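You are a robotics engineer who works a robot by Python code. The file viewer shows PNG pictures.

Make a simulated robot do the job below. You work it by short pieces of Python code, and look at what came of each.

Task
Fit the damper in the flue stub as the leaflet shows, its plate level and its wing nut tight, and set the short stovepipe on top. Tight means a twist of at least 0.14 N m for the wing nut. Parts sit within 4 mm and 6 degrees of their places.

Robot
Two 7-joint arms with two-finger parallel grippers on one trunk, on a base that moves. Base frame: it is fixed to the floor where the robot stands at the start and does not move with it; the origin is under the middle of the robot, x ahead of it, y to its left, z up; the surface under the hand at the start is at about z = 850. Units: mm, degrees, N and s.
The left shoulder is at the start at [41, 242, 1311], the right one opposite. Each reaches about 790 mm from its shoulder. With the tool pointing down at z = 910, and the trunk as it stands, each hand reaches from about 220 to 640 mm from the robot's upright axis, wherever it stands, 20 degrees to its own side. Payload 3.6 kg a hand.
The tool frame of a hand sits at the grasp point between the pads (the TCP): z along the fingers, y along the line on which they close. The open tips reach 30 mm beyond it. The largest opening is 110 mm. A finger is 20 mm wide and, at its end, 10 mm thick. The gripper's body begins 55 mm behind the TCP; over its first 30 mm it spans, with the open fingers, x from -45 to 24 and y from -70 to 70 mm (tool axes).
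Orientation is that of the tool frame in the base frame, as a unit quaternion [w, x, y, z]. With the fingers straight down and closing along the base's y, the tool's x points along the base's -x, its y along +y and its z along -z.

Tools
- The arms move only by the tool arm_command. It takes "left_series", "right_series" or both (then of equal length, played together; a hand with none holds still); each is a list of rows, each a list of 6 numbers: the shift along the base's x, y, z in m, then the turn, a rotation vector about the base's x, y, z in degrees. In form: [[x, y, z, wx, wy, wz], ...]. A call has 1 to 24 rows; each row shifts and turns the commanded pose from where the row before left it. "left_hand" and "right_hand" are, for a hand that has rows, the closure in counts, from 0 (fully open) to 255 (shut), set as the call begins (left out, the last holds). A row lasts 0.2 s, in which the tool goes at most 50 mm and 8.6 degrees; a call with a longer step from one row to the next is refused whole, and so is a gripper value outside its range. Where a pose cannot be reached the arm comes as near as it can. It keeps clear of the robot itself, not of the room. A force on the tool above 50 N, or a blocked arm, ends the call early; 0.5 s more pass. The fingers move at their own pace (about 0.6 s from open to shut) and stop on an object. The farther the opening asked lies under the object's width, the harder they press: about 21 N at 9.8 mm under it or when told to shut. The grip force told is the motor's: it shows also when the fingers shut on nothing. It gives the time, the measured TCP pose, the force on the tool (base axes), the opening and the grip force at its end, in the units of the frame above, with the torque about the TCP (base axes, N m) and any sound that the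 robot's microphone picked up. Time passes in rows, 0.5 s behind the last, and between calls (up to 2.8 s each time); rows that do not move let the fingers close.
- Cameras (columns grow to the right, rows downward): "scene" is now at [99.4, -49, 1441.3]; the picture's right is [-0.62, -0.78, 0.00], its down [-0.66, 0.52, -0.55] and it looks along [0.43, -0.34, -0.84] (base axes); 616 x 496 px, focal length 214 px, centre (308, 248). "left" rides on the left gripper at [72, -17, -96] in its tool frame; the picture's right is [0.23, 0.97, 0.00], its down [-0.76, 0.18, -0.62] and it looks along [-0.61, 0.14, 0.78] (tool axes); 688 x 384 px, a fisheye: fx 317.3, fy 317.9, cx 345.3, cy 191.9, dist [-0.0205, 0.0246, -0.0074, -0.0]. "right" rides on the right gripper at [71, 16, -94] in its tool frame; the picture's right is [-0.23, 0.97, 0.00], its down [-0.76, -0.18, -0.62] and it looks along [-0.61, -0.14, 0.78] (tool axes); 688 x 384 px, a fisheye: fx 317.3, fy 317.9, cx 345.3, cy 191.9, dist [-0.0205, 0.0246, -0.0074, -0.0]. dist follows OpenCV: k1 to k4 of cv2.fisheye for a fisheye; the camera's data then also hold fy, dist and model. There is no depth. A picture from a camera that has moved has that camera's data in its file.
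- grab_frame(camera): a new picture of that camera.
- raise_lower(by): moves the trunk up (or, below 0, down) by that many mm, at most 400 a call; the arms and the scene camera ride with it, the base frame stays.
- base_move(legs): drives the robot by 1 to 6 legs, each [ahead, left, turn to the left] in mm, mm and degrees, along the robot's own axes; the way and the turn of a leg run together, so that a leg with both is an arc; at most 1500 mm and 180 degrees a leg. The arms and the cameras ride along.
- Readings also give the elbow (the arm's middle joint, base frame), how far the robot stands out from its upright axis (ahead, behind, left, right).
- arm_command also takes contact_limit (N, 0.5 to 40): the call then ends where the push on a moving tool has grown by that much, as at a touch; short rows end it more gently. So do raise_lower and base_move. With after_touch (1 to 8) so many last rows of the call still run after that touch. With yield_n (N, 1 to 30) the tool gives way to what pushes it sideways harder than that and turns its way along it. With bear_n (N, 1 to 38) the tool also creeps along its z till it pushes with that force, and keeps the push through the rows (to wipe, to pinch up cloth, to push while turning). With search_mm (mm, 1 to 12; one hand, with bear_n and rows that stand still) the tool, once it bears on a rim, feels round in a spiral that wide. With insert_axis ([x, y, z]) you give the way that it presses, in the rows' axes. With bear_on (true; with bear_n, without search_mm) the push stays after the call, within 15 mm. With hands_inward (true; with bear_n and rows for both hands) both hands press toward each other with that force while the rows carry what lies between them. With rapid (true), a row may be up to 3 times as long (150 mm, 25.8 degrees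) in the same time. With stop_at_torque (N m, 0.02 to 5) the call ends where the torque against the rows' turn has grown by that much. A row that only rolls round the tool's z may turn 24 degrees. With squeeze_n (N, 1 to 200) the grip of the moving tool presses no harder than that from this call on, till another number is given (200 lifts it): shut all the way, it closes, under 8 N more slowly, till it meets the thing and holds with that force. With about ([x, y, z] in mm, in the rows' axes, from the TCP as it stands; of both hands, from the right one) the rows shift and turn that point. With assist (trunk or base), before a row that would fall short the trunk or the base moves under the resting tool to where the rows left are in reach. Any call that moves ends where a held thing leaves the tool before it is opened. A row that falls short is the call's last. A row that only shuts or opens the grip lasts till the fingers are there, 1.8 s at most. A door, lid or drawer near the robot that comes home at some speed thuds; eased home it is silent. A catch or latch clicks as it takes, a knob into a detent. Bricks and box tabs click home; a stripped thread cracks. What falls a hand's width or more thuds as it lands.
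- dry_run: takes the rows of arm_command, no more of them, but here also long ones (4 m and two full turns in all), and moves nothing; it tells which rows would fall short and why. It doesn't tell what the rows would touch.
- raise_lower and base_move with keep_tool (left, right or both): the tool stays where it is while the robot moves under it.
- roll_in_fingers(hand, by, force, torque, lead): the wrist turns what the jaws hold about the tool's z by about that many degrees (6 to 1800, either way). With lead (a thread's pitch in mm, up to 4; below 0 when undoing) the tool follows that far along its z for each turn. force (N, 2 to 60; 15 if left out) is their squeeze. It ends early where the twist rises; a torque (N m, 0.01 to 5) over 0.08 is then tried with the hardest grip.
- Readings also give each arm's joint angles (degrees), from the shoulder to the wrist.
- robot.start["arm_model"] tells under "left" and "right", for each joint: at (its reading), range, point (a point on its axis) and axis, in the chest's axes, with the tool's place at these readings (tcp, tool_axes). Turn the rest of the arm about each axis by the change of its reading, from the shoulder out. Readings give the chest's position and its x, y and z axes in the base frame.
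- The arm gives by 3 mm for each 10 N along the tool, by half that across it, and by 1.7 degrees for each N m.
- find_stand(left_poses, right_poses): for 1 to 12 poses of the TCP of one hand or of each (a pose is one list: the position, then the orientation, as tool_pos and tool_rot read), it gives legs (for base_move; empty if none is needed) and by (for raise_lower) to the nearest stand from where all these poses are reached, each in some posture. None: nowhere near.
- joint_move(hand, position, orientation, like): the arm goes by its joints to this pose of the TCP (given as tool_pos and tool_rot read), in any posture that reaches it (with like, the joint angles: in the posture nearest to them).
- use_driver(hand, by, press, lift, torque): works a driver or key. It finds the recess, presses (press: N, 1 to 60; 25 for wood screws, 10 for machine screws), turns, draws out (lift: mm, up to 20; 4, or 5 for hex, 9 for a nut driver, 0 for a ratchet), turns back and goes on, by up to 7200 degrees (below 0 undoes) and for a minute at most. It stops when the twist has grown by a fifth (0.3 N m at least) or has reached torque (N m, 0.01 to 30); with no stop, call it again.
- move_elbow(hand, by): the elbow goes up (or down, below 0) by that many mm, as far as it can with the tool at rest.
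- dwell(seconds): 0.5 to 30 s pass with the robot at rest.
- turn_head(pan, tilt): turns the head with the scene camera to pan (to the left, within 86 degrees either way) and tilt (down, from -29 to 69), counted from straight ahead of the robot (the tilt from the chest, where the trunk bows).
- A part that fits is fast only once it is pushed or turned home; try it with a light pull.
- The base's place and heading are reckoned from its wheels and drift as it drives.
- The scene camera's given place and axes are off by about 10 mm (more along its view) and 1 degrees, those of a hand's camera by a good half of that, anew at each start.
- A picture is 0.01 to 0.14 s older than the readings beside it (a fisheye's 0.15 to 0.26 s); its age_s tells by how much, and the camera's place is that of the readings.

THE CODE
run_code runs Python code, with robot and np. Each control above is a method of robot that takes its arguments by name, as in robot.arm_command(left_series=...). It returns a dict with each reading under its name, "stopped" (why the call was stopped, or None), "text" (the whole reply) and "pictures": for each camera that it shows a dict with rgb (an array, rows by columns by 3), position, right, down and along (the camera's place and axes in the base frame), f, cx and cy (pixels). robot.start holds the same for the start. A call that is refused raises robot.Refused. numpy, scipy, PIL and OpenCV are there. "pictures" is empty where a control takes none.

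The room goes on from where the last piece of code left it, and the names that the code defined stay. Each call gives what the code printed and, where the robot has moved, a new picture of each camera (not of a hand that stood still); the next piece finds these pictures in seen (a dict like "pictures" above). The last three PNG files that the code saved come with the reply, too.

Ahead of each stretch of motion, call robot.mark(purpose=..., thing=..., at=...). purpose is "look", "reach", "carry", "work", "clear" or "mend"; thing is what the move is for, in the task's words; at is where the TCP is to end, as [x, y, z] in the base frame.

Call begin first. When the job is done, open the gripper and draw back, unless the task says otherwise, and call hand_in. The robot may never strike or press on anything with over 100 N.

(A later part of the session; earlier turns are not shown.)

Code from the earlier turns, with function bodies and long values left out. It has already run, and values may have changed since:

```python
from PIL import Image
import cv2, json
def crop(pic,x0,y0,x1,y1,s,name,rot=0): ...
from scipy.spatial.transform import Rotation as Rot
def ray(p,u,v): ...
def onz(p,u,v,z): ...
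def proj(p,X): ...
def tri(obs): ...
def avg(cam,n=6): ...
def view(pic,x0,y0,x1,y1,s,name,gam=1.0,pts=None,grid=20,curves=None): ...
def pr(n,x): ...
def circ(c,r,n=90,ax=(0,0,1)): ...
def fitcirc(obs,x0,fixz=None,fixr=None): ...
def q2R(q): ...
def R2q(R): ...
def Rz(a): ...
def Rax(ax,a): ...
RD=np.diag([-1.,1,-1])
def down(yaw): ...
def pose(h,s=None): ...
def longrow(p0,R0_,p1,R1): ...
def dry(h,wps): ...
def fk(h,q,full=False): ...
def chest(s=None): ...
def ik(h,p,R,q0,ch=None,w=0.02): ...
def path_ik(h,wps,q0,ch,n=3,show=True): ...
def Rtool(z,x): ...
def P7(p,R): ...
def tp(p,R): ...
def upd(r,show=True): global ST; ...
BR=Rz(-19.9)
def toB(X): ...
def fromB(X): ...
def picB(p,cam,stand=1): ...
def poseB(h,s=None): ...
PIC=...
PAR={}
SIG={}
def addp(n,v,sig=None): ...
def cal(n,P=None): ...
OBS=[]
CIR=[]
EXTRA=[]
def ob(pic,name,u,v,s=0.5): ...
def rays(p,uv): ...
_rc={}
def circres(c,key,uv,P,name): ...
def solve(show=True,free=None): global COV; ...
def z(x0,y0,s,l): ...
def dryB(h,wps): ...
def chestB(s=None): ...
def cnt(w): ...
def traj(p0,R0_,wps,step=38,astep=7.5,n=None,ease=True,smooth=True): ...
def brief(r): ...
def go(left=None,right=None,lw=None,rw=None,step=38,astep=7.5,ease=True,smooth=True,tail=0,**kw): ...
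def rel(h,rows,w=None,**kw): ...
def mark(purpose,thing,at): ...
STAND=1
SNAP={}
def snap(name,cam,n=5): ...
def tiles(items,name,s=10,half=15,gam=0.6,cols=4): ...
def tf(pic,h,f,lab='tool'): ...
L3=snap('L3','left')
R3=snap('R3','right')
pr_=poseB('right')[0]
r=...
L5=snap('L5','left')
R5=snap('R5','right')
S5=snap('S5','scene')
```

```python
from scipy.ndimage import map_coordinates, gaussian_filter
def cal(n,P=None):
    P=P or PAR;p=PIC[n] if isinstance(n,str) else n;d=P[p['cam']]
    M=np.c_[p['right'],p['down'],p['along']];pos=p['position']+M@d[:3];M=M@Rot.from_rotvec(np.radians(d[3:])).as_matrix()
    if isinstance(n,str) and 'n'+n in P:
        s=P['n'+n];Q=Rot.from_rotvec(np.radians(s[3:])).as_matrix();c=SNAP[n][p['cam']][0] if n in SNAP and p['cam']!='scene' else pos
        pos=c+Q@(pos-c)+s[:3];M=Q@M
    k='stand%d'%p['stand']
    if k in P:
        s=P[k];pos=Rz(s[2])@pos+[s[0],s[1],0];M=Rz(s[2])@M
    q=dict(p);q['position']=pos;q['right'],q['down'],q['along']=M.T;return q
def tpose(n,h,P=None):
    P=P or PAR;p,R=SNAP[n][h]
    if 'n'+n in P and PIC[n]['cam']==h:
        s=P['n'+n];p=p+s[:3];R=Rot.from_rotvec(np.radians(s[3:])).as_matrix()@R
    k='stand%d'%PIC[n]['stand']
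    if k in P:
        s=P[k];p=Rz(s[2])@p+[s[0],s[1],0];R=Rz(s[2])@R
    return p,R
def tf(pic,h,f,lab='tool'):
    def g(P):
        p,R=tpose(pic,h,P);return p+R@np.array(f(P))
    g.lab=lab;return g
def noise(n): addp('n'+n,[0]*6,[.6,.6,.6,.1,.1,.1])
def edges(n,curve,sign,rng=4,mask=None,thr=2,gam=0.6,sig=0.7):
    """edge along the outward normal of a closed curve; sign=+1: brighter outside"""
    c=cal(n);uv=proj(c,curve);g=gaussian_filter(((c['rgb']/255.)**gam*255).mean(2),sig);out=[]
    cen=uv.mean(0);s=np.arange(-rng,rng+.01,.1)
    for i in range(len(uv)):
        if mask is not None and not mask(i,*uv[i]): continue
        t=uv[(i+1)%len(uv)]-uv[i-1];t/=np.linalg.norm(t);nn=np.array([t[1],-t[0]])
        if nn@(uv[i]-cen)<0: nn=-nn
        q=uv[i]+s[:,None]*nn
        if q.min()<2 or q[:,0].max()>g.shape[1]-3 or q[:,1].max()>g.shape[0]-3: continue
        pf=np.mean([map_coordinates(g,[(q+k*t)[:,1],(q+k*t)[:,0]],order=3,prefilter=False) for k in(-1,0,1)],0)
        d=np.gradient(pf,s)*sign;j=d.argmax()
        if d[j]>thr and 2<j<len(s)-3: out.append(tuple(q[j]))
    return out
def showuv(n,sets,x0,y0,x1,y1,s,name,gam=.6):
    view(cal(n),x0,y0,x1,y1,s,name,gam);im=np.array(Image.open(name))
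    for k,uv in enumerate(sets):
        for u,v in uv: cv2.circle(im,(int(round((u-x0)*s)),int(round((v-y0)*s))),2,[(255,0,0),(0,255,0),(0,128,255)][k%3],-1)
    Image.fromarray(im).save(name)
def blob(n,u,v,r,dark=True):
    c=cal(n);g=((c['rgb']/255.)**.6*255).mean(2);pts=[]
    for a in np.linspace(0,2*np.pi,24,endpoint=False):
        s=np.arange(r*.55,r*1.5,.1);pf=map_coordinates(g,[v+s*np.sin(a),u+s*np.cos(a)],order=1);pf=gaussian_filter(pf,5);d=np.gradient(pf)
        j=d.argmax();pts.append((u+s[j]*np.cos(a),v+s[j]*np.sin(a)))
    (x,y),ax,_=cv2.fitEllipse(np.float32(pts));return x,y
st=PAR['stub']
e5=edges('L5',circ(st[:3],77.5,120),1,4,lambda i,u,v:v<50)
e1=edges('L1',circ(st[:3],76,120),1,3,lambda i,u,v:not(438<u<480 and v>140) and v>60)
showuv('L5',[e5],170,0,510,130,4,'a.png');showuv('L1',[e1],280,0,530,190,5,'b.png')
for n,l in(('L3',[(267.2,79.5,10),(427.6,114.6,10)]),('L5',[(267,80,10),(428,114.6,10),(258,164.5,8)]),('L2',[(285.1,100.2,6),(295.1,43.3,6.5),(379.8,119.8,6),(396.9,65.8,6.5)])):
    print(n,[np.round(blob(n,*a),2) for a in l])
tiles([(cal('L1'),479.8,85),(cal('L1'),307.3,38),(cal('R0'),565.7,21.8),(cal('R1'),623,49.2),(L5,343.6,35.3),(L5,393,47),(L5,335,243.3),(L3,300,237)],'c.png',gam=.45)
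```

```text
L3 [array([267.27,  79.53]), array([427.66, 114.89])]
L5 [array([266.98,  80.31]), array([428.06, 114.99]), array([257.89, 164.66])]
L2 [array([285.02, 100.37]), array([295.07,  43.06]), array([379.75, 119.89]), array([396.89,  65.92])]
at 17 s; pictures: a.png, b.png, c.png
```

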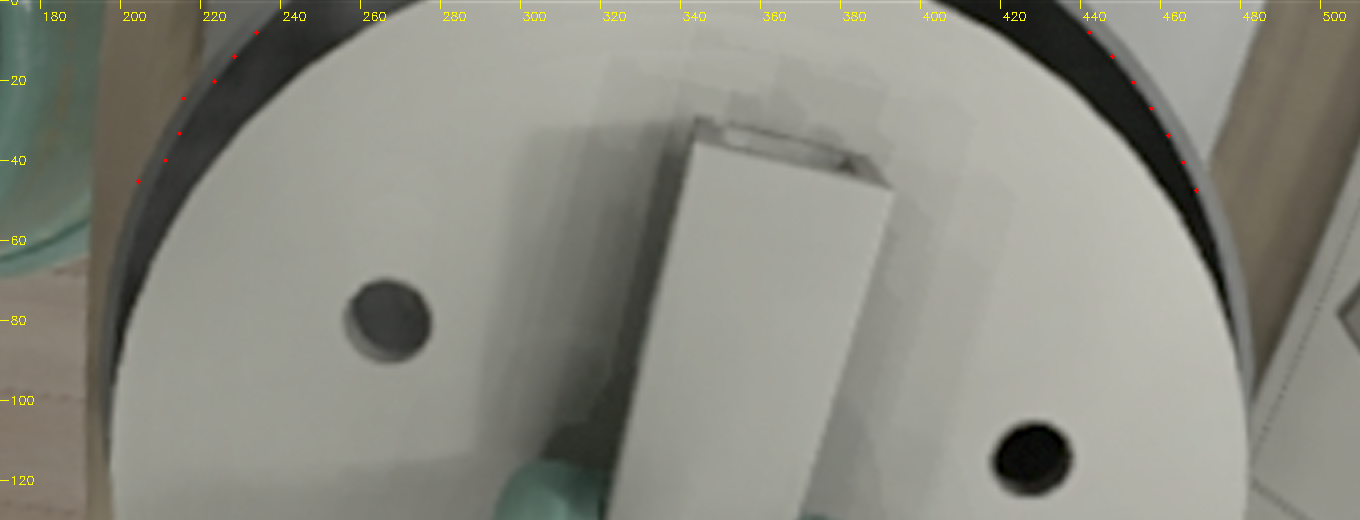

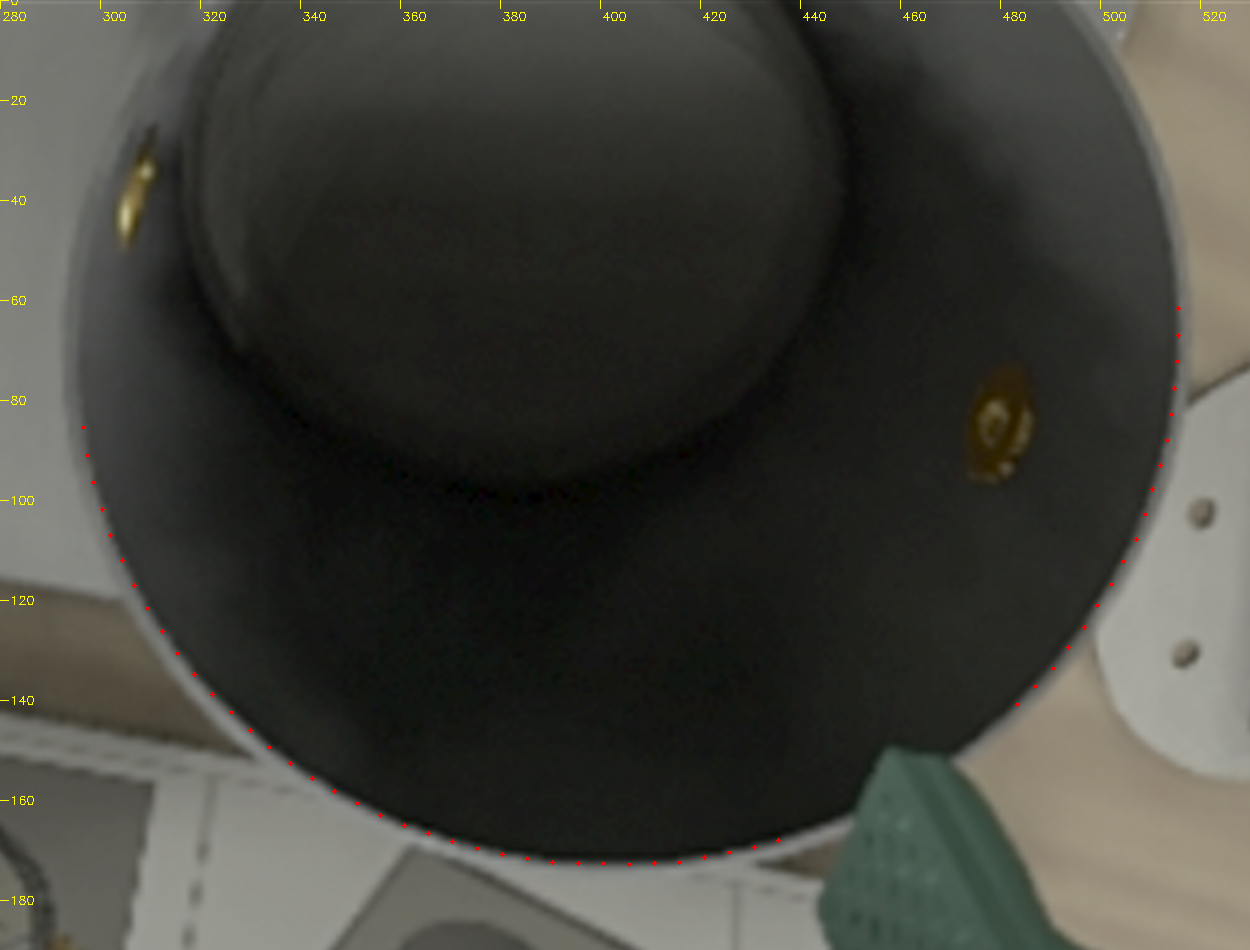

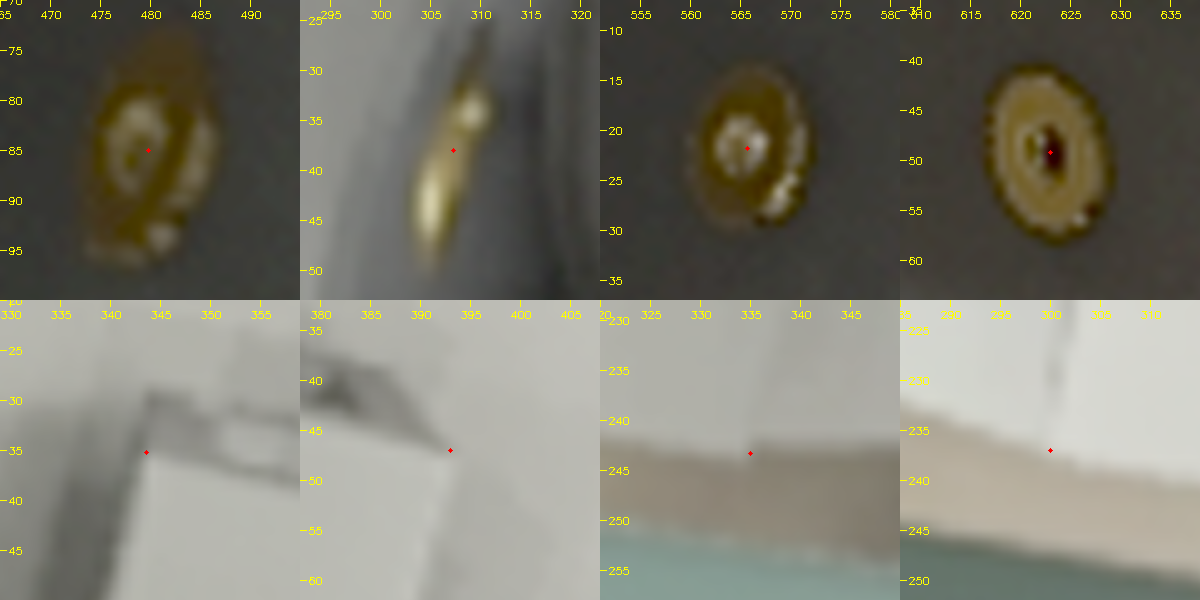

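```python
def circres(c,key,uv,P,name):
    M=np.c_[c['right'],c['down'],c['along']]
    if key not in _rc: _rc[key]=rays(c,uv)@M
    d=_rc[key]@M.T;o=c['position']
    x=np.array(P[name[0]],float)+[0,0,0,name[1]] if isinstance(name,tuple) else P[name]
    t=(x[2]-o[2])/d[:,2];X=o+d*t[:,None];e=X[:,:2]-x[:2];r=np.linalg.norm(e,axis=1);n=np.c_[e/r[:,None],np.zeros(len(r))]
    tang=np.c_[-n[:,1],n[:,0],n[:,2]];m=np.cross(tang,d);m/=np.linalg.norm(m,axis=1)[:,None]
    return (r-x[3])*np.abs((n*m).sum(1))/t*c['f']
# plate model: x along the tube (away from the left camera), y, z up from the plate's top face
addp('plate',[423.6,270.9,853.9,21.9],[50,50,3,10]);addp('pdim',[21.9,35.8,49,9,15.5]);addp('pin',[0,0,31,0,0,0],[20,20,20,3,3,3])
def pl_local(k,P):
    a,b,L,w,hh=P['pdim']
    return np.array({'h0':[a,-b,0],'h1':[-a,-b,0],'h2':[a,b,0],'h3':[-a,b,0],'t0':[L,-w,hh],'t1':[-L,-w,hh],'t2':[L,w,hh],'t3':[-L,w,hh],'b1':[-L,-w,0],'b3':[-L,w,0]}[k])
def on_table(k):
    g=lambda P:P['plate'][:3]+Rz(P['plate'][3])@pl_local(k,P);g.lab=k;return g
def pin_T(P): return P['pin'][:3],Rot.from_rotvec(np.radians(P['pin'][3:])).as_matrix()@RD
def in_hand(pic,k): return tf(pic,'left',lambda P:pin_T(P)[0]+pin_T(P)[1]@pl_local(k,P),k)
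new=[]
for o in OBS:
    if o[4] in('h0','h1','h2','h3'):
        if o[0]!='L2': new.append((o[0],on_table(o[4]),o[2],o[3],o[4]))
    elif o[4] in('tip','scr'): pass
    elif o[4]=='gLi' and o[0]=='R0': new.append((o[0],o[1],np.array([565.7,21.6]),.5,o[4]))
    else: new.append(o)
OBS[:]=new
for i in range(4): PAR.pop('h%d'%i,None)
EXTRA[0]=lambda P,C:[(P[n][2]-P['FL'][2])/0.2 for n in('FR','NL','NR')]+[(P['gLi'][2]-P['gRi'][2])/.3]+list(((P['gLi']+P['gRi'])[:2]/2-P['stub'][:2])/.3)
for pic,h,w,sg,uv in [('L2','left',109.8,-1,(219.8,101.2)),('L2','left',109.8,1,(458,150.2)),('L2','left',44.5,-1,(291,113)),('L2','left',44.5,1,(393.6,134.1)),('R2','right',110.1,-1,(242.6,148.6)),('R2','right',110.1,1,(455.2,102.6)),('R2','right',33.9,1,(380.5,117))]:
    ob(pic,tf(pic,h,lambda P,w=w,sg=sg:[P['tipc'][0],sg*(w/2+P['tipc'][1]),P['tipc'][2]],'tip'),*uv,0.7)
for pic,h,uvs in[('L2','left',[(115.5,241.2),(214.9,267),(479.1,301),(547.8,301.8)]),('R2','right',[(174.8,278.6),(235,273.2),(441.7,241),(526.2,222)])]:
    for (sg,k),uv in zip([(-1,2),(-1,1),(1,1),(1,2)],uvs):
        ob(pic,tf(pic,h,lambda P,sg=sg,k=k:[P['scr'][0],sg*P['scr'][k],P['scr'][3]],'scr'),*uv,1.0)
for k,uv in dict(h0=(285.02,100.37),h1=(295.07,43.06),h2=(379.75,119.89),h3=(396.89,65.92)).items(): ob('L2',on_table(k),*uv,.3)
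for k,uv in dict(t1=(342.5,15),t3=(371,21.5),t0=(313,150),t2=(335,154.3)).items(): ob('L2',on_table(k),*uv,.7)
for k,uv in dict(t1=(543.5,86),t3=(554.5,87.5),t0=(535,150.7)).items(): ob('L1',on_table(k),*uv,.7)
for k,uv in dict(h1=(267.27,79.53),h3=(427.66,114.89),t1=(343.3,35),t3=(392.7,47),t2=(334,243),t0=(299.5,237)).items(): ob('L3',on_table(k),*uv,.3 if k[0]=='h' else .7)
for k,uv in dict(h1=(266.98,80.31),h3=(428.06,114.99),h0=(257.89,164.66),t1=(343.4,35.2),t3=(393,47),t2=(335,244),b1=(343.5,29.2),b3=(386.3,39)).items(): ob('L5',in_hand('L5',k),*uv,.3 if k[0]=='h' else .7)
ob('S5',in_hand('S5','h1'),285.4,260.3,.5);ob('S5',in_hand('S5','h0'),306.1,260.1,.5)
CIR[:]=[c for c in CIR if not(c[0]=='L1' or c[0]=='L0')]
CIR+= [('L1',('stub',-1),e1,1.2),('L5',('stub',-1),e5,1.0)]
ob('R3','rcol',405.7,7.2,.8);ob('R5','rcol',508.8,22.7,.8);ob('R5','rtip',504.8,180,.8);ob('R3','NR',482.3,175,1);ob('R5','NR',546,178.7,1)
for n in['L1','L2','L3','L5','R1','R2','R3','R5','L0','R0']: noise(n)
addp('nS5',[0]*6,[.5,.5,.5,.05,.05,.05])
import time;t0=time.time();solve();print(time.time()-t0)
```

```text
cost 63.2 524
scene [ 1.57 -7.76  8.2   0.29  0.76  0.18] +- [1.82 2.2  1.47 0.21 0.16 0.11]
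left [ 3.15  3.98  2.91  0.7  -0.06  0.15] +- [0.32 0.9  1.01 0.17 0.12 0.11]
right [ -1.68   3.62 -13.25  -0.2   -0.19   0.77] +- [0.36 0.91 1.1  0.15 0.11 0.1 ]
stand0 [ 0.45  1.47 -0.47] +- [0.5  0.93 0.11]
FL [515.19 144.72 863.72] +- [1.17 0.91 1.86]
FR [ 513.33 -100.65  863.72] +- [1.04 0.86 1.86]
NL [268.22 146.29 863.72] +- [1.43 1.44 1.87]
NR [265.5  -99.92 863.7 ] +- [0.95 1.1  1.85]
gLi [390.86  97.28 972.19] +- [0.61 0.87 1.85]
gRi [390.03 -52.26 972.22] +- [0.62 0.65 1.86]
lBL [559.63 245.68 855.32] +- [1.64 1.19 2.71]
lBR [ 559.08 -171.84  852.47] +- [2.22 1.15 4.68]
stub [ 390.21   22.61 1023.52   77.19] +- [0.45 0.47 1.41 0.29]
pipe [ 464.13 -249.01 1048.16   76.64] +- [0.63 0.54 1.51 0.31]
tipc [ 9.83  0.56 30.48] +- [0.59 0.28 0.96]
scr [ 23.42  25.01  45.58 -62.91] +- [0.93 0.42 0.75 1.18]
gRo [390.02 -57.53 972.21] +- [0.65 1.55 1.87]
rtip [ 330.07 -117.64  871.91] +- [0.93 1.11 1.91]
rend [ 328.4  -377.01  871.97] +- [1.19 1.08 1.95]
rcol [ 328.3  -293.11  872.25] +- [0.79 0.77 2.04]
plate [424.51 270.55 854.11  21.83] +- [0.61 0.53 1.42 0.16]
pdim [21.87 35.9  49.59  8.84 16.61] +- [0.13 0.18 0.27 0.1  0.32]
pin [ 0.51  0.09 31.49 -0.52 -0.57 -0.04] +- [0.54 0.2  1.31 0.32 0.41 0.17]
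nL1 [-0.29  0.42  0.01  0.04  0.02 -0.04] +- [0.5  0.5  0.51 0.08 0.09 0.09]
nL2 [ 0.15 -0.52  0.46 -0.02 -0.02 -0.  ] +- [0.42 0.44 0.52 0.1  0.1  0.09]
nL3 [-0.35  0.23 -0.41 -0.05  0.02 -0.01] +- [0.46 0.44 0.5  0.1  0.1  0.09]
nL5 [ 0.73 -0.73 -0.46 -0.02 -0.03 -0.  ] +- [0.5  0.59 0.64 0.1  0.1  0.1 ]
nR1 [-0.05  0.04  0.01  0.01 -0.02  0.01] +- [0.54 0.56 0.56 0.08 0.09 0.09]
nR2 [ 0.46 -0.07 -0.03 -0.02  0.01 -0.  ] +- [0.5  0.49 0.52 0.09 0.09 0.09]
nR3 [ 0.31  0.22  0.13  0.03 -0.01 -0.02] +- [0.53 0.53 0.59 0.1  0.1  0.1 ]
nR5 [-0.1  -0.17 -0.03 -0.02  0.    0.02] +- [0.53 0.53 0.57 0.1  0.09 0.1 ]
nL0 [-0.11  0.52 -0.05  0.09  0.03  0.03] +- [0.54 0.59 0.58 0.09 0.09 0.1 ]
nR0 [-0.14  0.18  0.61  0.04  0.03 -0.03] +- [0.54 0.53 0.57 0.08 0.09 0.09]
nS5 [ 0.25  0.05  0.14  0.   -0.02  0.  ] +- [0.49 0.46 0.5  0.05 0.05 0.05]
[('L1', 't1', [np.float64(1.2), np.float64(1.6)])]
[('S0', 'stub', 0.28), ('R0', 'stub', 0.62), ('S0', 'pipe', 0.32), ('R0', 'pipe', 0.55), ('S1', 'stub', 0.52), ('S1', 'pipe', 0.33), ('R1', 'pipe', 0.51), ('R1', 'stub', 0.53), ('R2', 'pipe', 0.89), ('L1', ('stub', -1), 0.18), ('L5', ('stub', -1), 1.35)]
16.580368518829346
at 17 s; pictures: none, as the robot has not moved
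```

```python
mark('clear','short stovepipe',[476,-273,1090])
r=rel('right',[[0,0,-0.7]],w=50)
mark('carry','damper plate into the stub; right hand to the rod',[390.3,23,996])
r=go(left=[([390.3,23,1055],down(-90.45)),([390.3,23,996],down(-90.45))],
     right=[([476,-273,1082],down(90)),([410,-312,1085],down(90)),([335,-340,1000],down(90)),([328.5,-340,945],down(89.7))],step=32)
```

```text
t 18.4 stopped: None
left p [ 392.7   21.7 1078.7] x [0.003, 1.0, 0.0] z [0.003, 0.0, -1.0] F [ 0.3  0.3 -5.5] M [-0.02 -0.01  0.  ] w 18.0 g 20.7 q [  89.   17.  -93.  104.  118. -105.   30.]
right p [ 476.6 -271.9 1027.5] x [0.006, -1.0, 0.003] z [0.008, -0.003, -1.0] F [-0.1 -1.  -0.5] M [ 0.02 -0.02  0.03] w 49.4 g 0.1 q [ 82.  50. -91.  96. 111. -97. -14.]
  > right joints allow a turn about the tool's z of: [190.0, -160.0]
t 21.3 stopped: None
left p [389.   23.1 997.9] x [0.011, 1.0, -0.001] z [0.002, -0.001, -1.0] F [-0.2 -0.2 -5. ] M [-0.02 -0.02 -0.01] w 18.0 g 21.6 q [ 79.  16. -96. 100. 105. -99.  26.]
right p [ 326.6 -342.6  945.2] x [-0.01, -1.0, -0.004] z [-0.002, 0.004, -1.0] F [-0.3  0.2 -0.3] M [ 0.04 -0.04 -0.02] w 49.4 g 0.1 q [  71.   73. -100.  120.   90.  -79.  -16.]
  > left joints allow a turn about the tool's z of: [200.0, -150.0]
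  > right joints allow a turn about the tool's z of: [180.0, -150.0]
at 21 s; pictures: scene, right, left
```

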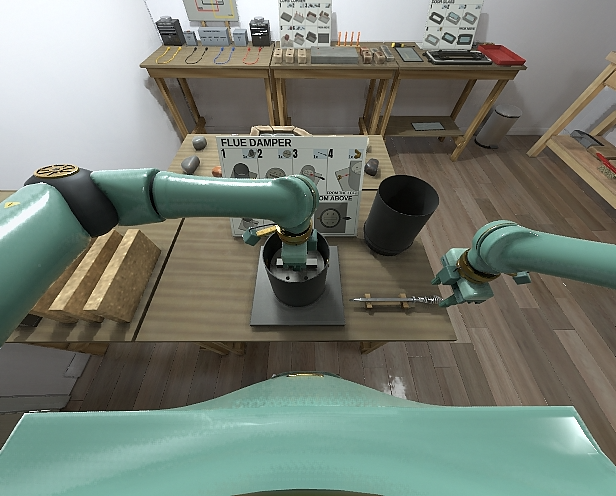

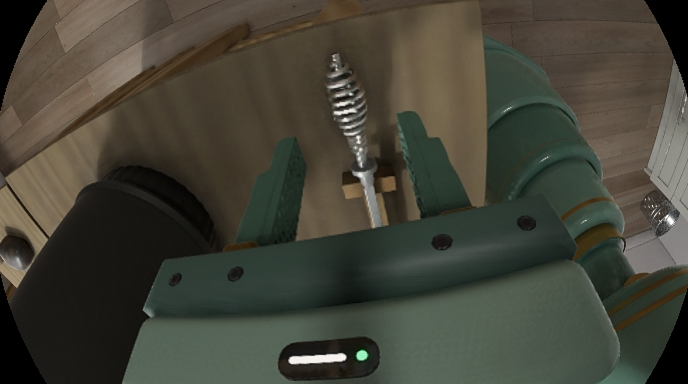

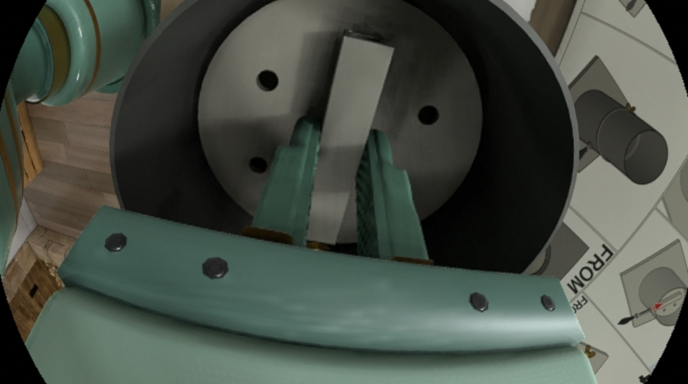

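```python
L6=snap('L6','left');R6=snap('R6','right');S6=snap('S6','scene')
st=PAR['stub']
e6=edges('L6',circ(st[:3],st[3]-1,180),1,7,lambda i,u,v:(u>480 and v<255),thr=2)
e6o=edges('L6',circ(st[:3],st[3]+1,180),1,6,lambda i,u,v:(u<200 and 110<v<195),thr=2)
showuv('L6',[e6,e6o,proj(L6,circ(st[:3],st[3],90))],90,0,600,290,2.8,'a.png')
view(R6,300,40,420,230,6,'b.png',0.7,pts=[PAR['rend'],PAR['rcol']],grid=10)
view(L6,290,225,360,265,16,'c.png',0.5,curves=[circ(PAR['gRi'],12,40,(0,1,0))],grid=10)
```

```text
at 21 s; pictures: a.png, b.png, c.png
```

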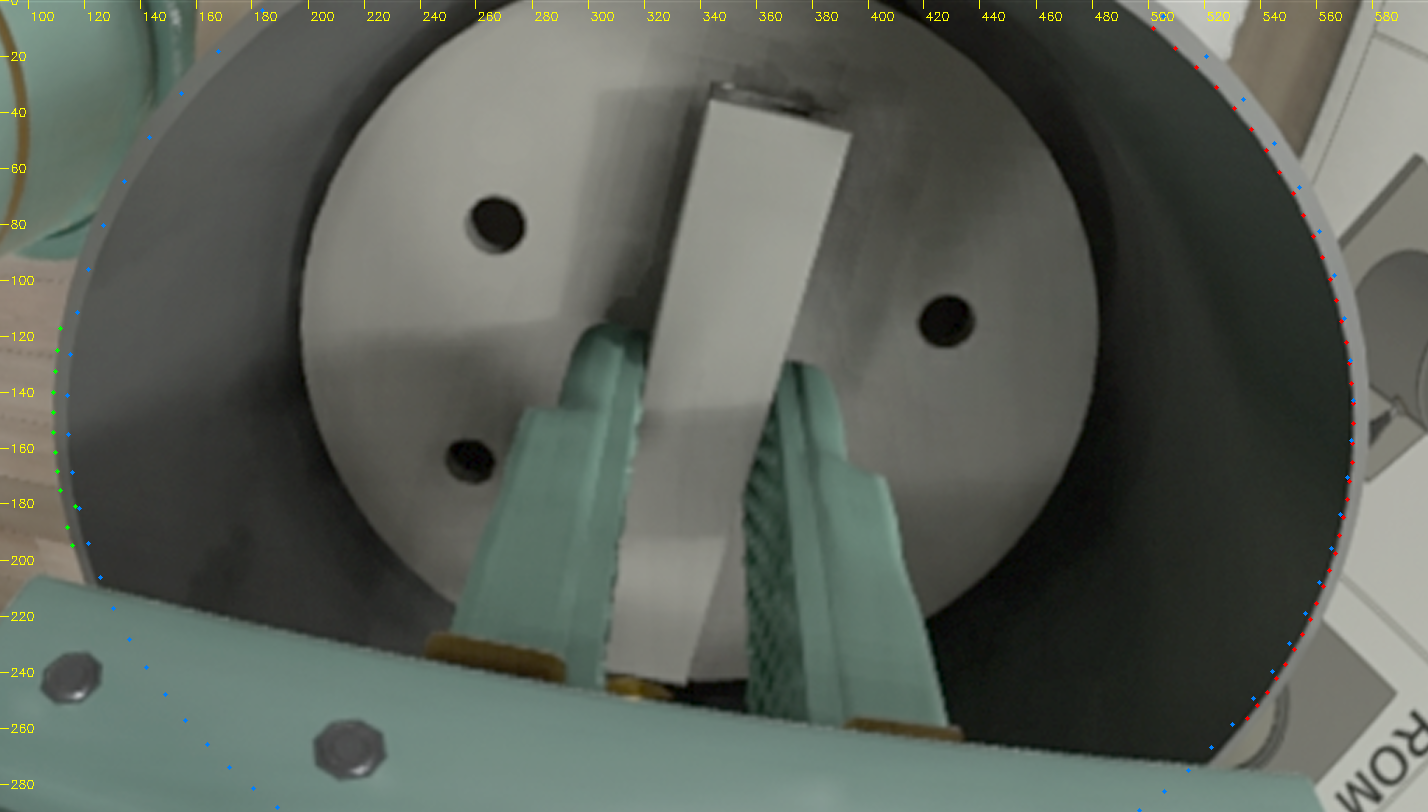

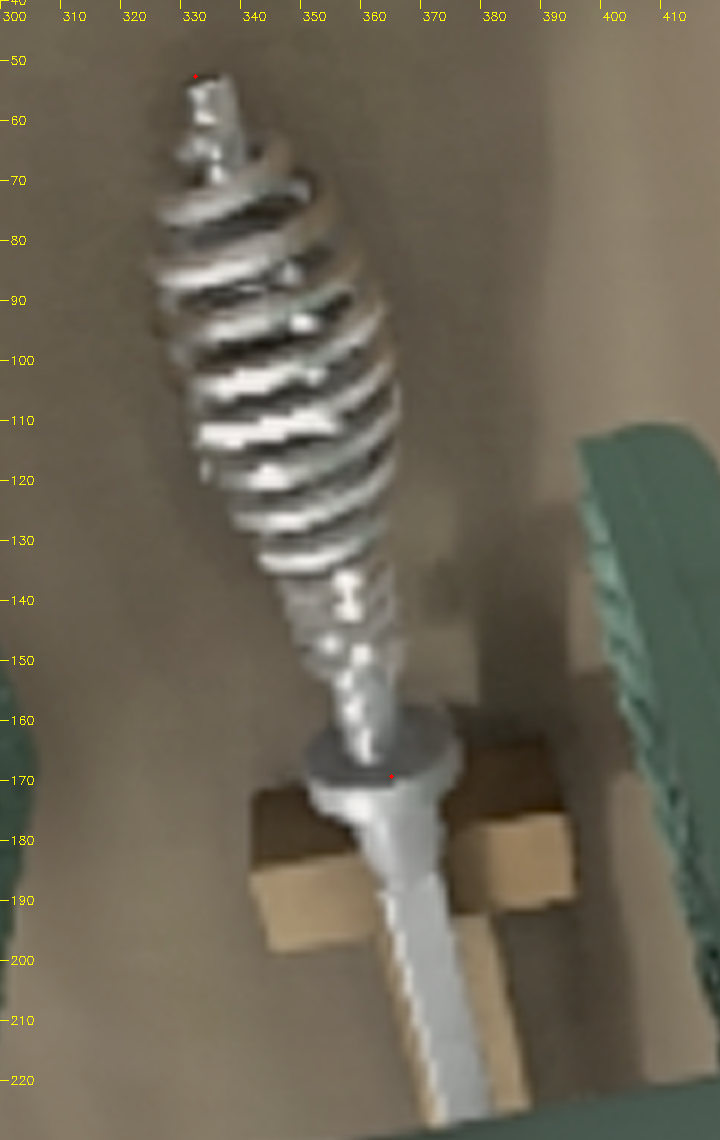

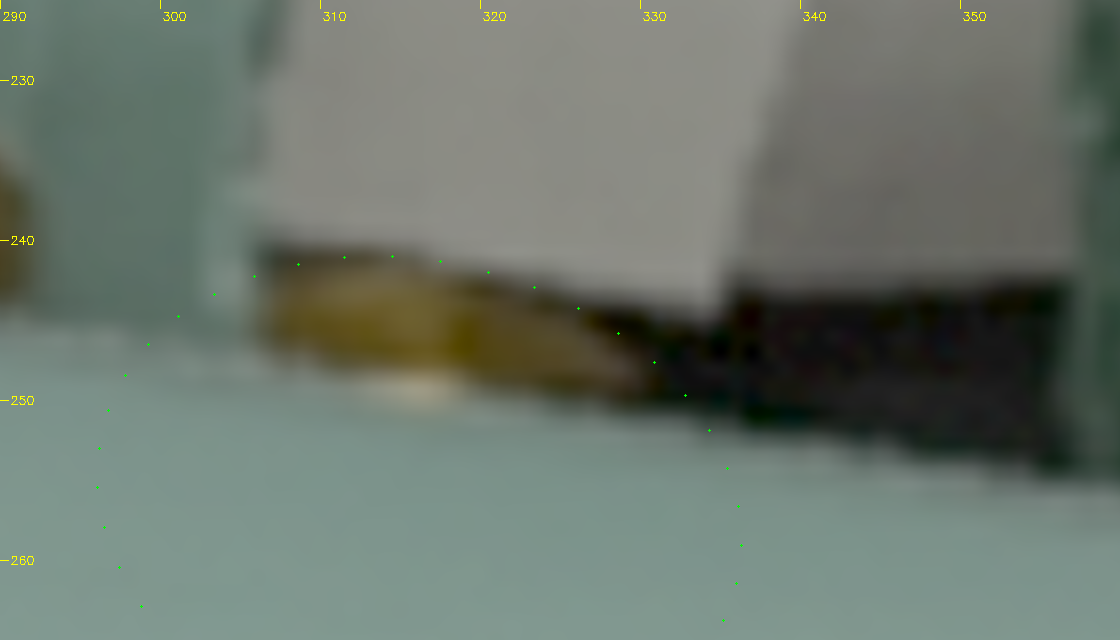

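```python
e6o=[p for p in e6o if not(abs(p[1]-181)<2)]
CIR[:]=[c for c in CIR if c[0]!='L5']+[('L5',('stub',-1),[p for p in e5 if p[0]>400],1.0),('L6',('stub',-1),e6,1.5),('L6',('stub',1),e6o,1.0)]
addp('gr',[11.5],[1.5])
# lower arc of the right bush as seen from inside
def arc_res(pic,uvs,cen,rad,sig):
    def f(P,C):
        c=C[pic];d=rays(c,uvs);X0=P[cen];t=(X0[1]-c['position'][1])/d[:,1];X=c['position']+d*t[:,None]
        return (np.hypot(X[:,0]-X0[0],X[:,2]-X0[2])-P[rad][0])/sig
    return f
EXTRA.append(arc_res('L6',[(308,242.4),(313,241.6),(318,242),(323,243.5),(328,246),(331,248.7)],'gRi','gr',0.9))
EXTRA.append(arc_res('R1',[(621.5,40.8),(616.7,47),(619,54.5),(624,57.7),(628.7,52),(626.8,44)],'gRo','gr',0.8))
EXTRA.append(arc_res('R0',[(567,13.3),(559.8,22.5),(564.5,29.7),(571.6,21)],'gLi','gr',0.9))
EXTRA.append(arc_res('L1',[(482,73.3),(473.5,86),(477.5,96.3),(486.3,84)],'gLi','gr',0.7))
ob('R6','rend',335,52.7,.8);ob('R6','rcol',364.1,167,1)
for k,uv in dict(h1=blob('L6',267,80,10),h3=blob('L6',428,115,10),h0=blob('L6',258,164.5,8)).items(): ob('L6',in_hand('L6',k),*uv,.3)
noise('L6');noise('R6')
solve()
c=cal('R6');print([onz(c,*a,PAR['rcol'][2]) for a in[(347.5,100),(329,104),(366,96),(355,136),(358,152),(376.5,226)]])
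def tube(n):
    p,R=tpose(n,'left');o,Q=pin_T(PAR);hh=PAR['pdim'][4]-PAR['pdim'][3]
    return [p+R@(o+Q@np.array([s*PAR['pdim'][2],0,hh])) for s in(1,-1)]
print('tube',tube('L6'),'holes',PAR['gRi'],PAR['gLi'])
```

```text
cost 122.6 609
scene [ 2.26 -9.3   8.36  0.16  0.73  0.24] +- [1.74 2.16 1.47 0.21 0.16 0.1 ]
left [ 3.2   3.9   2.83  0.65 -0.11  0.11] +- [0.3  0.87 0.99 0.15 0.12 0.1 ]
right [ -1.63   3.69 -13.34  -0.16  -0.22   0.78] +- [0.35 0.88 1.08 0.13 0.1  0.09]
stand0 [ 0.63  1.47 -0.47] +- [0.5  0.92 0.11]
FL [515.63 144.52 863.67] +- [1.16 0.9  1.81]
FR [ 513.67 -101.    863.68] +- [1.02 0.87 1.82]
NL [268.52 146.21 863.67] +- [1.42 1.42 1.83]
NR [ 265.68 -100.25  863.65] +- [0.92 1.09 1.81]
gLi [391.21  97.37 971.19] +- [0.5  0.65 1.55]
gRi [390.32 -52.81 971.17] +- [0.53 0.61 1.53]
lBL [560.09 245.57 855.16] +- [1.62 1.19 2.7 ]
lBR [ 559.32 -172.09  851.77] +- [2.2  1.14 4.69]
stub [ 390.43   22.13 1024.51   76.84] +- [0.37 0.4  1.35 0.27]
pipe [ 464.15 -249.12 1048.2    76.66] +- [0.61 0.51 1.48 0.3 ]
tipc [ 9.79  0.6  30.52] +- [0.55 0.28 0.97]
scr [ 23.42  25.04  45.63 -62.93] +- [0.87 0.41 0.73 1.18]
gRo [390.29 -56.98 971.19] +- [0.55 1.13 1.55]
rtip [ 330.22 -117.88  871.64] +- [0.91 1.09 1.78]
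rend [ 327.35 -376.43  871.69] +- [0.67 0.71 1.76]
rcol [ 328.44 -293.6   871.68] +- [0.62 0.72 1.76]
plate [424.91 270.52 853.84  21.83] +- [0.57 0.53 1.42 0.16]
pdim [21.9  35.96 49.86  8.89 16.39] +- [0.13 0.18 0.27 0.11 0.33]
pin [-0.03 -0.22 31.61  0.29 -0.91  0.15] +- [0.53 0.22 1.36 0.4  0.52 0.22]
nL1 [-0.22  0.22  0.24  0.04  0.02 -0.03] +- [0.49 0.46 0.5  0.08 0.09 0.09]
nL2 [ 0.23 -0.55  0.53 -0.02 -0.03 -0.  ] +- [0.41 0.44 0.53 0.1  0.1  0.09]
nL3 [-0.17  0.16 -0.46 -0.04  0.02 -0.01] +- [0.44 0.44 0.5  0.1  0.1  0.09]
nL5 [-0.21 -0.52 -0.06 -0.02  0.01  0.  ] +- [0.54 0.52 0.59 0.1  0.1  0.1 ]
nR1 [-0.09  0.1   0.03  0.05  0.01 -0.  ] +- [0.54 0.55 0.56 0.08 0.09 0.09]
nR2 [ 0.44 -0.04 -0.05 -0.02 -0.    0.  ] +- [0.48 0.49 0.52 0.09 0.09 0.09]
nR3 [ 0.41  0.06  0.11  0.02 -0.02 -0.02] +- [0.53 0.51 0.59 0.1  0.1  0.1 ]
nR5 [ 0.   -0.33 -0.1  -0.02 -0.01  0.04] +- [0.52 0.54 0.57 0.1  0.09 0.1 ]
nL0 [-0.2   0.54 -0.05  0.1   0.04  0.03] +- [0.55 0.59 0.58 0.09 0.09 0.1 ]
nR0 [-0.12  0.22  0.67  0.04  0.02 -0.05] +- [0.53 0.53 0.57 0.08 0.09 0.09]
nS5 [ 0.1   0.05  0.06  0.   -0.01  0.  ] +- [0.48 0.46 0.49 0.05 0.05 0.05]
gr [11.96] +- [0.23]
nL6 [ 0.17  0.06 -1.46 -0.03  0.01  0.  ] +- [0.39 0.43 0.58 0.1  0.1  0.1 ]
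nR6 [ 0.07  0.27  0.26  0.02 -0.    0.01] +- [0.5  0.54 0.6  0.1  0.1  0.1 ]
[('L1', 't1', [np.float64(1.2), np.float64(1.4)]), ('L5', 'h1', [np.float64(-0.8), np.float64(0.8)]), ('L5', 'h3', [np.float64(-1.1), np.float64(0.4)]), ('L5', 'h0', [np.float64(-0.8), np.float64(1.2)]), ('L5', 't2', [np.float64(-1.1), np.float64(0.1)]), ('L6', 'h1', [np.float64(1.2), np.float64(-1.4)]), ('L6', 'h3', [np.float64(2.4), np.float64(-1.1)]), ('L6', 'h0', [np.float64(1.5), np.float64(-0.6)])]
[('S0', 'stub', 0.39), ('R0', 'stub', 0.64), ('S0', 'pipe', 0.32), ('R0', 'pipe', 0.56), ('S1', 'stub', 0.49), ('S1', 'pipe', 0.37), ('R1', 'pipe', 0.52), ('R1', 'stub', 0.33), ('R2', 'pipe', 0.89), ('L1', ('stub', -1), 0.18), ('L5', ('stub', -1), 0.25), ('L6', ('stub', -1), 0.18), ('L6', ('stub', 1), 0.13)]
[array([ 327.67, -345.46,  871.68]), array([ 339.27, -345.79,  871.68]), array([ 316.15, -345.28,  871.68]), array([ 329.19, -319.74,  871.68]), array([ 330.1 , -307.35,  871.68]), array([ 331.28, -235.66,  871.68])]
tube [array([388.33, -26.66, 973.21]), array([389.67,  73.03, 971.46])] holes [390.32 -52.81 971.17] [391.21  97.37 971.19]
at 21 s; pictures: none, as the robot has not moved
```

```python
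g=robot.grab_frame(camera='left');print(g.keys());print(g['text'])
MOUNT={}
for h in('left','right'):
    p,R=pose(h,robot.start);c=robot.start['pictures'][h];M=np.c_[c['right'],c['down'],c['along']]
    MOUNT[h]=(R.T@(c['position']-p),R.T@M);print(h,MOUNT[h])
def tool_from(pic):
    o,Q=MOUNT[pic['cam']];M=np.c_[pic['right'],pic['down'],pic['along']];R=M@Q.T;U,_,Vt=np.linalg.svd(R);R=U@Vt
    return pic['position']-R@o,R
for n in SNAP:
    if PIC[n]['cam']!='scene':
        h=PIC[n]['cam'];p,R=tool_from(PIC[n]);print(n,p,p-SNAP[n][h][0],np.degrees(Rot.from_matrix(R@SNAP[n][h][1].T).as_rotvec()))
print([(n,PIC[n]['position']) for n in PIC if n[0]=='S'])
```

```text
dict_keys(['stopped', 'text', 'taken', 'pictures'])
taken
left (array([ 72.94, -18.45, -95.2 ]), array([[ 0.23, -0.76, -0.61],
       [ 0.97,  0.18,  0.14],
       [ 0.  , -0.62,  0.78]]))
right (array([ 72.2 ,  14.81, -94.13]), array([[-0.23, -0.76, -0.61],
       [ 0.97, -0.18, -0.14],
       [-0.  , -0.62,  0.78]]))
L2 [422.7  273.36 974.6 ] [ 0.37  2.22 -1.1 ] [ 0.1  -0.06  0.08]
R2 [ 384.15 -261.4  1150.54] [-1.46  0.6   1.34] [-0.05 -0.18 -0.02]
L3 [425.07 272.56 887.26] [1.69 0.51 1.76] [ 0.08 -0.03  0.06]
R3 [ 385.17 -248.85 1028.22] [-2.37  0.   -0.08] [-0.21 -0.06 -0.01]
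L4 [424.93 272.62 886.85] [1.59 0.47 1.75] [ 0.05 -0.15  0.11]
R4 [ 386.3  -249.09 1029.05] [-2.59  0.55  0.55] [-0.11 -0.26  0.06]
L5 [ 392.57   20.89 1080.24] [ 1.88 -0.37  0.84] [-0.16 -0.08  0.01]
R5 [ 475.68 -271.84 1029.8 ] [-0.82  0.64  0.9 ] [-0.02 -0.12 -0.22]
L6 [389.71  21.28 998.45] [ 0.74 -1.79  0.55] [-0.09 -0.09  0.13]
R6 [ 327.33 -340.28  945.52] [0.72 2.31 0.32] [-0.07  0.06 -0.12]
[('S0', array([ 110.85,  129.46, 1441.3 ])), ('S1', array([ 114.9 ,    3.41, 1441.3 ])), ('S2', array([ 114.1 ,    3.55, 1443.  ])), ('S5', array([ 115.25,    3.33, 1442.8 ])), ('S6', array([ 115.12,    3.39, 1440.8 ]))]
at 21 s; pictures: none, as the robot has not moved
```

```python
for h in('left','right'):
    os_=[MOUNT[h][0]];Qs=[MOUNT[h][1]]
    for n in SNAP:
        if PIC[n]['cam']==h:
            p,R=SNAP[n][h];c=PIC[n];os_.append(R.T@(c['position']-p));Qs.append(R.T@np.c_[c['right'],c['down'],c['along']])
    print(h,np.mean(os_,0),np.std(os_,0))
    U,_,Vt=np.linalg.svd(np.mean(Qs,0))
    nom=np.array([72,-17,-96.]) if h=='left' else np.array([71,16,-94.])
    MOUNT[h]=(np.clip(np.mean(os_,0),nom-.3,nom+.3),U@Vt)
for n in SNAP:
    if PIC[n]['cam']!='scene': SNAP[n][PIC[n]['cam']]=tool_from(PIC[n])
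def snap(name,cam,n=5):
    PIC[name]=picB(avg(cam,n),cam,STAND);SNAP[name]={h:poseB(h) for h in('left','right')}
    if cam!='scene': SNAP[name][cam]=tool_from(PIC[name])
    return cal(name)
OBS[:]=[o for o in OBS if o[0]!='S5']
ob('S5',in_hand('L5','h1'),285.4,260.3,.5);ob('S5',in_hand('L5','h0'),306.1,260.1,.5)
def noise(n): addp('n'+n,[0]*6,[.8,.8,.8,.12,.12,.12])
for n in PAR:
    if n[0]=='n' and n[1] in'LR': SIG[n]=np.array([.8,.8,.8,.12,.12,.12])
SIG['nS5']=np.array([.8,.8,.8,.08,.08,.08]);addp('nS0',[0]*6,[.8,.8,.8,.08,.08,.08]);addp('nS1',[0]*6,[.8,.8,.8,.08,.08,.08])
solve()
print('tube',tube('L6'),'holes',PAR['gRi'],PAR['gLi'],tpose('L6','left')[0],tpose('R6','right')[0])
```

```text
left [ 71.95 -17.91 -95.7 ] [0.7  0.87 0.98]
right [ 71.37  16.12 -94.71] [0.78 1.28 0.45]
cost 64.9 621
scene [ 1.23 -9.18  8.23  0.14  0.83  0.13] +- [1.93 2.36 1.64 0.23 0.18 0.12]
left [ 3.87  3.15  3.95  0.74 -0.14  0.08] +- [0.33 0.9  1.01 0.16 0.13 0.11]
right [ -1.23   4.33 -14.55  -0.14  -0.29   0.67] +- [0.37 0.91 1.11 0.15 0.11 0.1 ]
stand0 [ 0.47  2.37 -0.46] +- [0.84 1.19 0.12]
FL [514.66 145.13 863.28] +- [1.21 0.95 1.84]
FR [ 513.33 -100.62  863.28] +- [1.06 0.89 1.84]
NL [267.85 146.27 863.28] +- [1.46 1.46 1.85]
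NR [ 265.24 -100.03  863.26] +- [0.98 1.12 1.83]
gLi [390.8   97.81 970.67] +- [0.59 0.71 1.57]
gRi [390.16 -52.13 970.63] +- [0.59 0.68 1.55]
lBL [559.52 245.97 854.01] +- [1.69 1.25 2.75]
lBR [ 559.52 -172.26  851.14] +- [2.24 1.19 4.73]
stub [ 390.21   22.71 1023.89   76.66] +- [0.47 0.48 1.36 0.29]
pipe [ 464.25 -248.99 1048.5    76.9 ] +- [0.68 0.59 1.52 0.33]
tipc [ 9.98  0.6  30.33] +- [0.61 0.29 0.95]
scr [ 23.78  24.9   45.37 -63.39] +- [0.93 0.43 0.77 1.18]
gRo [390.12 -56.13 970.65] +- [0.62 1.17 1.57]
rtip [ 329.94 -117.92  871.94] +- [0.96 1.15 1.84]
rend [ 327.24 -376.68  872.1 ] +- [0.75 0.79 1.82]
rcol [ 328.39 -293.85  872.18] +- [0.69 0.79 1.83]
plate [424.3  270.76 852.97  21.85] +- [0.7  0.64 1.47 0.17]
pdim [21.86 35.86 49.5   8.84 16.59] +- [0.13 0.19 0.28 0.1  0.31]
pin [ 0.02  0.01 33.01 -0.39 -0.75 -0.02] +- [0.61 0.2  1.33 0.29 0.4  0.16]
nL1 [-0.13  0.38  0.74  0.05  0.   -0.02] +- [0.61 0.58 0.64 0.1  0.1  0.1 ]
nL2 [ 0.26 -0.53  0.58 -0.02 -0.02 -0.  ] +- [0.53 0.55 0.63 0.11 0.12 0.1 ]
nL3 [-0.14  0.12 -0.37 -0.06  0.03 -0.01] +- [0.55 0.55 0.59 0.12 0.12 0.1 ]
nL5 [-0.39 -0.63 -0.14 -0.02  0.01  0.  ] +- [0.67 0.64 0.78 0.12 0.12 0.12]
nR1 [-0.06  0.06 -0.08  0.05 -0.01 -0.02] +- [0.69 0.71 0.72 0.1  0.1  0.1 ]
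nR2 [ 0.39  0.05 -0.32 -0.03  0.03  0.01] +- [0.57 0.61 0.66 0.11 0.11 0.11]
nR3 [ 0.55  0.07  0.14  0.02 -0.02 -0.02] +- [0.64 0.64 0.77 0.12 0.12 0.12]
nR5 [ 0.08 -0.37 -0.18 -0.02 -0.02  0.04] +- [0.66 0.66 0.74 0.11 0.11 0.11]
nL0 [-0.07  0.28 -0.11  0.04  0.02  0.01] +- [0.72 0.71 0.75 0.11 0.11 0.11]
nR0 [ 0.    0.13  0.34 -0.03  0.01 -0.05] +- [0.71 0.7  0.63 0.09 0.1  0.11]
nS5 [ 0.11  0.01  0.06  0.   -0.01 -0.  ] +- [0.74 0.71 0.78 0.08 0.08 0.08]
gr [12.] +- [0.23]
nL6 [-0.56  0.29 -0.81 -0.05  0.02  0.  ] +- [0.49 0.56 0.6  0.12 0.12 0.12]
nR6 [ 0.06  0.15  0.25  0.01 -0.    0.01] +- [0.61 0.66 0.77 0.12 0.12 0.12]
nS0 [ 0.09 -0.32  0.19 -0.03  0.01 -0.01] +- [0.72 0.74 0.72 0.07 0.07 0.07]
nS1 [-0.2   0.25 -0.23  0.03  0.01  0.01] +- [0.71 0.71 0.72 0.07 0.07 0.07]
[('L1', 't1', [np.float64(1.2), np.float64(1.6)]), ('L6', 'h1', [np.float64(-0.8), np.float64(0.1)])]
[('S0', 'stub', 0.35), ('R0', 'stub', 0.54), ('S0', 'pipe', 0.29), ('R0', 'pipe', 0.51), ('S1', 'stub', 0.47), ('S1', 'pipe', 0.32), ('R1', 'pipe', 0.61), ('R1', 'stub', 0.43), ('R2', 'pipe', 0.91), ('L1', ('stub', -1), 0.18), ('L5', ('stub', -1), 0.15), ('L6', ('stub', -1), 0.18), ('L6', ('stub', 1), 0.11)]
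tube [array([387.38, -26.71, 972.48]), array([388.32,  72.28, 970.98])] holes [390.16 -52.13 970.63] [390.8   97.81 970.67] [387.84  22.71 997.  ] [ 328.47 -340.9   945.66]
at 21 s; pictures: none, as the robot has not moved
```

```python
mark('reach','damper rod (handle)',[328,-345.3,886])
def both(l,r_,lw=None,rw=None,**kw):
    f=lambda rows:[[float(x) for x in np.r_[BR@np.array(q[:3],float)/1000,BR@np.array(q[3:] if len(q)>3 else [0,0,0],float)]] for q in rows]
    a=dict(left_series=f(l),right_series=f(r_))
    if lw is not None:a['left_hand']=cnt(lw)
    if rw is not None:a['right_hand']=cnt(rw)
    r=upd(robot.arm_command(**a,**kw),False);brief(r);return r
r=both([[2.5/4,0,-1.2/4]]*4,[[-.2,-2,-15],[-.3,-2.4,-22],[0,0,-15],[0,0,-7.5]])
R7=snap('R7','right')
r=rel('right',[[0,0,0]],w=0)
R8=snap('R8','right');print(SNAP['R7']['right'][0],SNAP['R8']['right'][0])
view(R7,260,40,460,235,5,'a.png',0.7,grid=10);view(R8,260,40,460,235,5,'b.png',0.7,grid=10)
```

```text
t 22.5 stopped: None
left p [390.9  22.2 996.5] x [0.011, 1.0, -0.001] z [0.002, -0.001, -1.0] F [-0.4  0.1 -5.7] M [-0.   -0.02  0.03] w 18.0 g 21.2 q [ 79.  16. -96. 100. 105. -99.  25.]
right p [ 326.9 -345.7  885.9] x [-0.008, -1.0, -0.001] z [-0.004, 0.001, -1.0] F [-0.   0.1 -0.3] M [-0.   -0.02 -0.02] w 49.4 g 0.0 q [  64.   69. -102.  112.   82.  -70.  -19.]
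  > left joints allow a turn about the tool's z of: [200.0, -150.0]
  > right joints allow a turn about the tool's z of: [190.0, -150.0]
t 23.5 stopped: None
left p [390.8  22.2 996.6] x [0.011, 1.0, -0.001] z [0.002, -0.001, -1.0] F [ 0.6  1.1 -5.2] M [0.   0.02 0.  ] w 18.0 g 20.8 q [ 79.  16. -96. 100. 105. -99.  25.]
right p [ 326.9 -345.5  886.3] x [-0.008, -1.0, -0.0] z [-0.007, 0.0, -1.0] F [-0.8 -0.5  0.6] M [0.01 0.05 0.01] w 23.3 g 20.6 q [  64.   69. -101.  112.   82.  -70.  -19.]
  > right joints allow a turn about the tool's z of: [190.0, -150.0]
[ 326.74 -345.83  886.67] [ 326.76 -345.68  887.14]
at 24 s; pictures: scene, right, a.png, b.png
```

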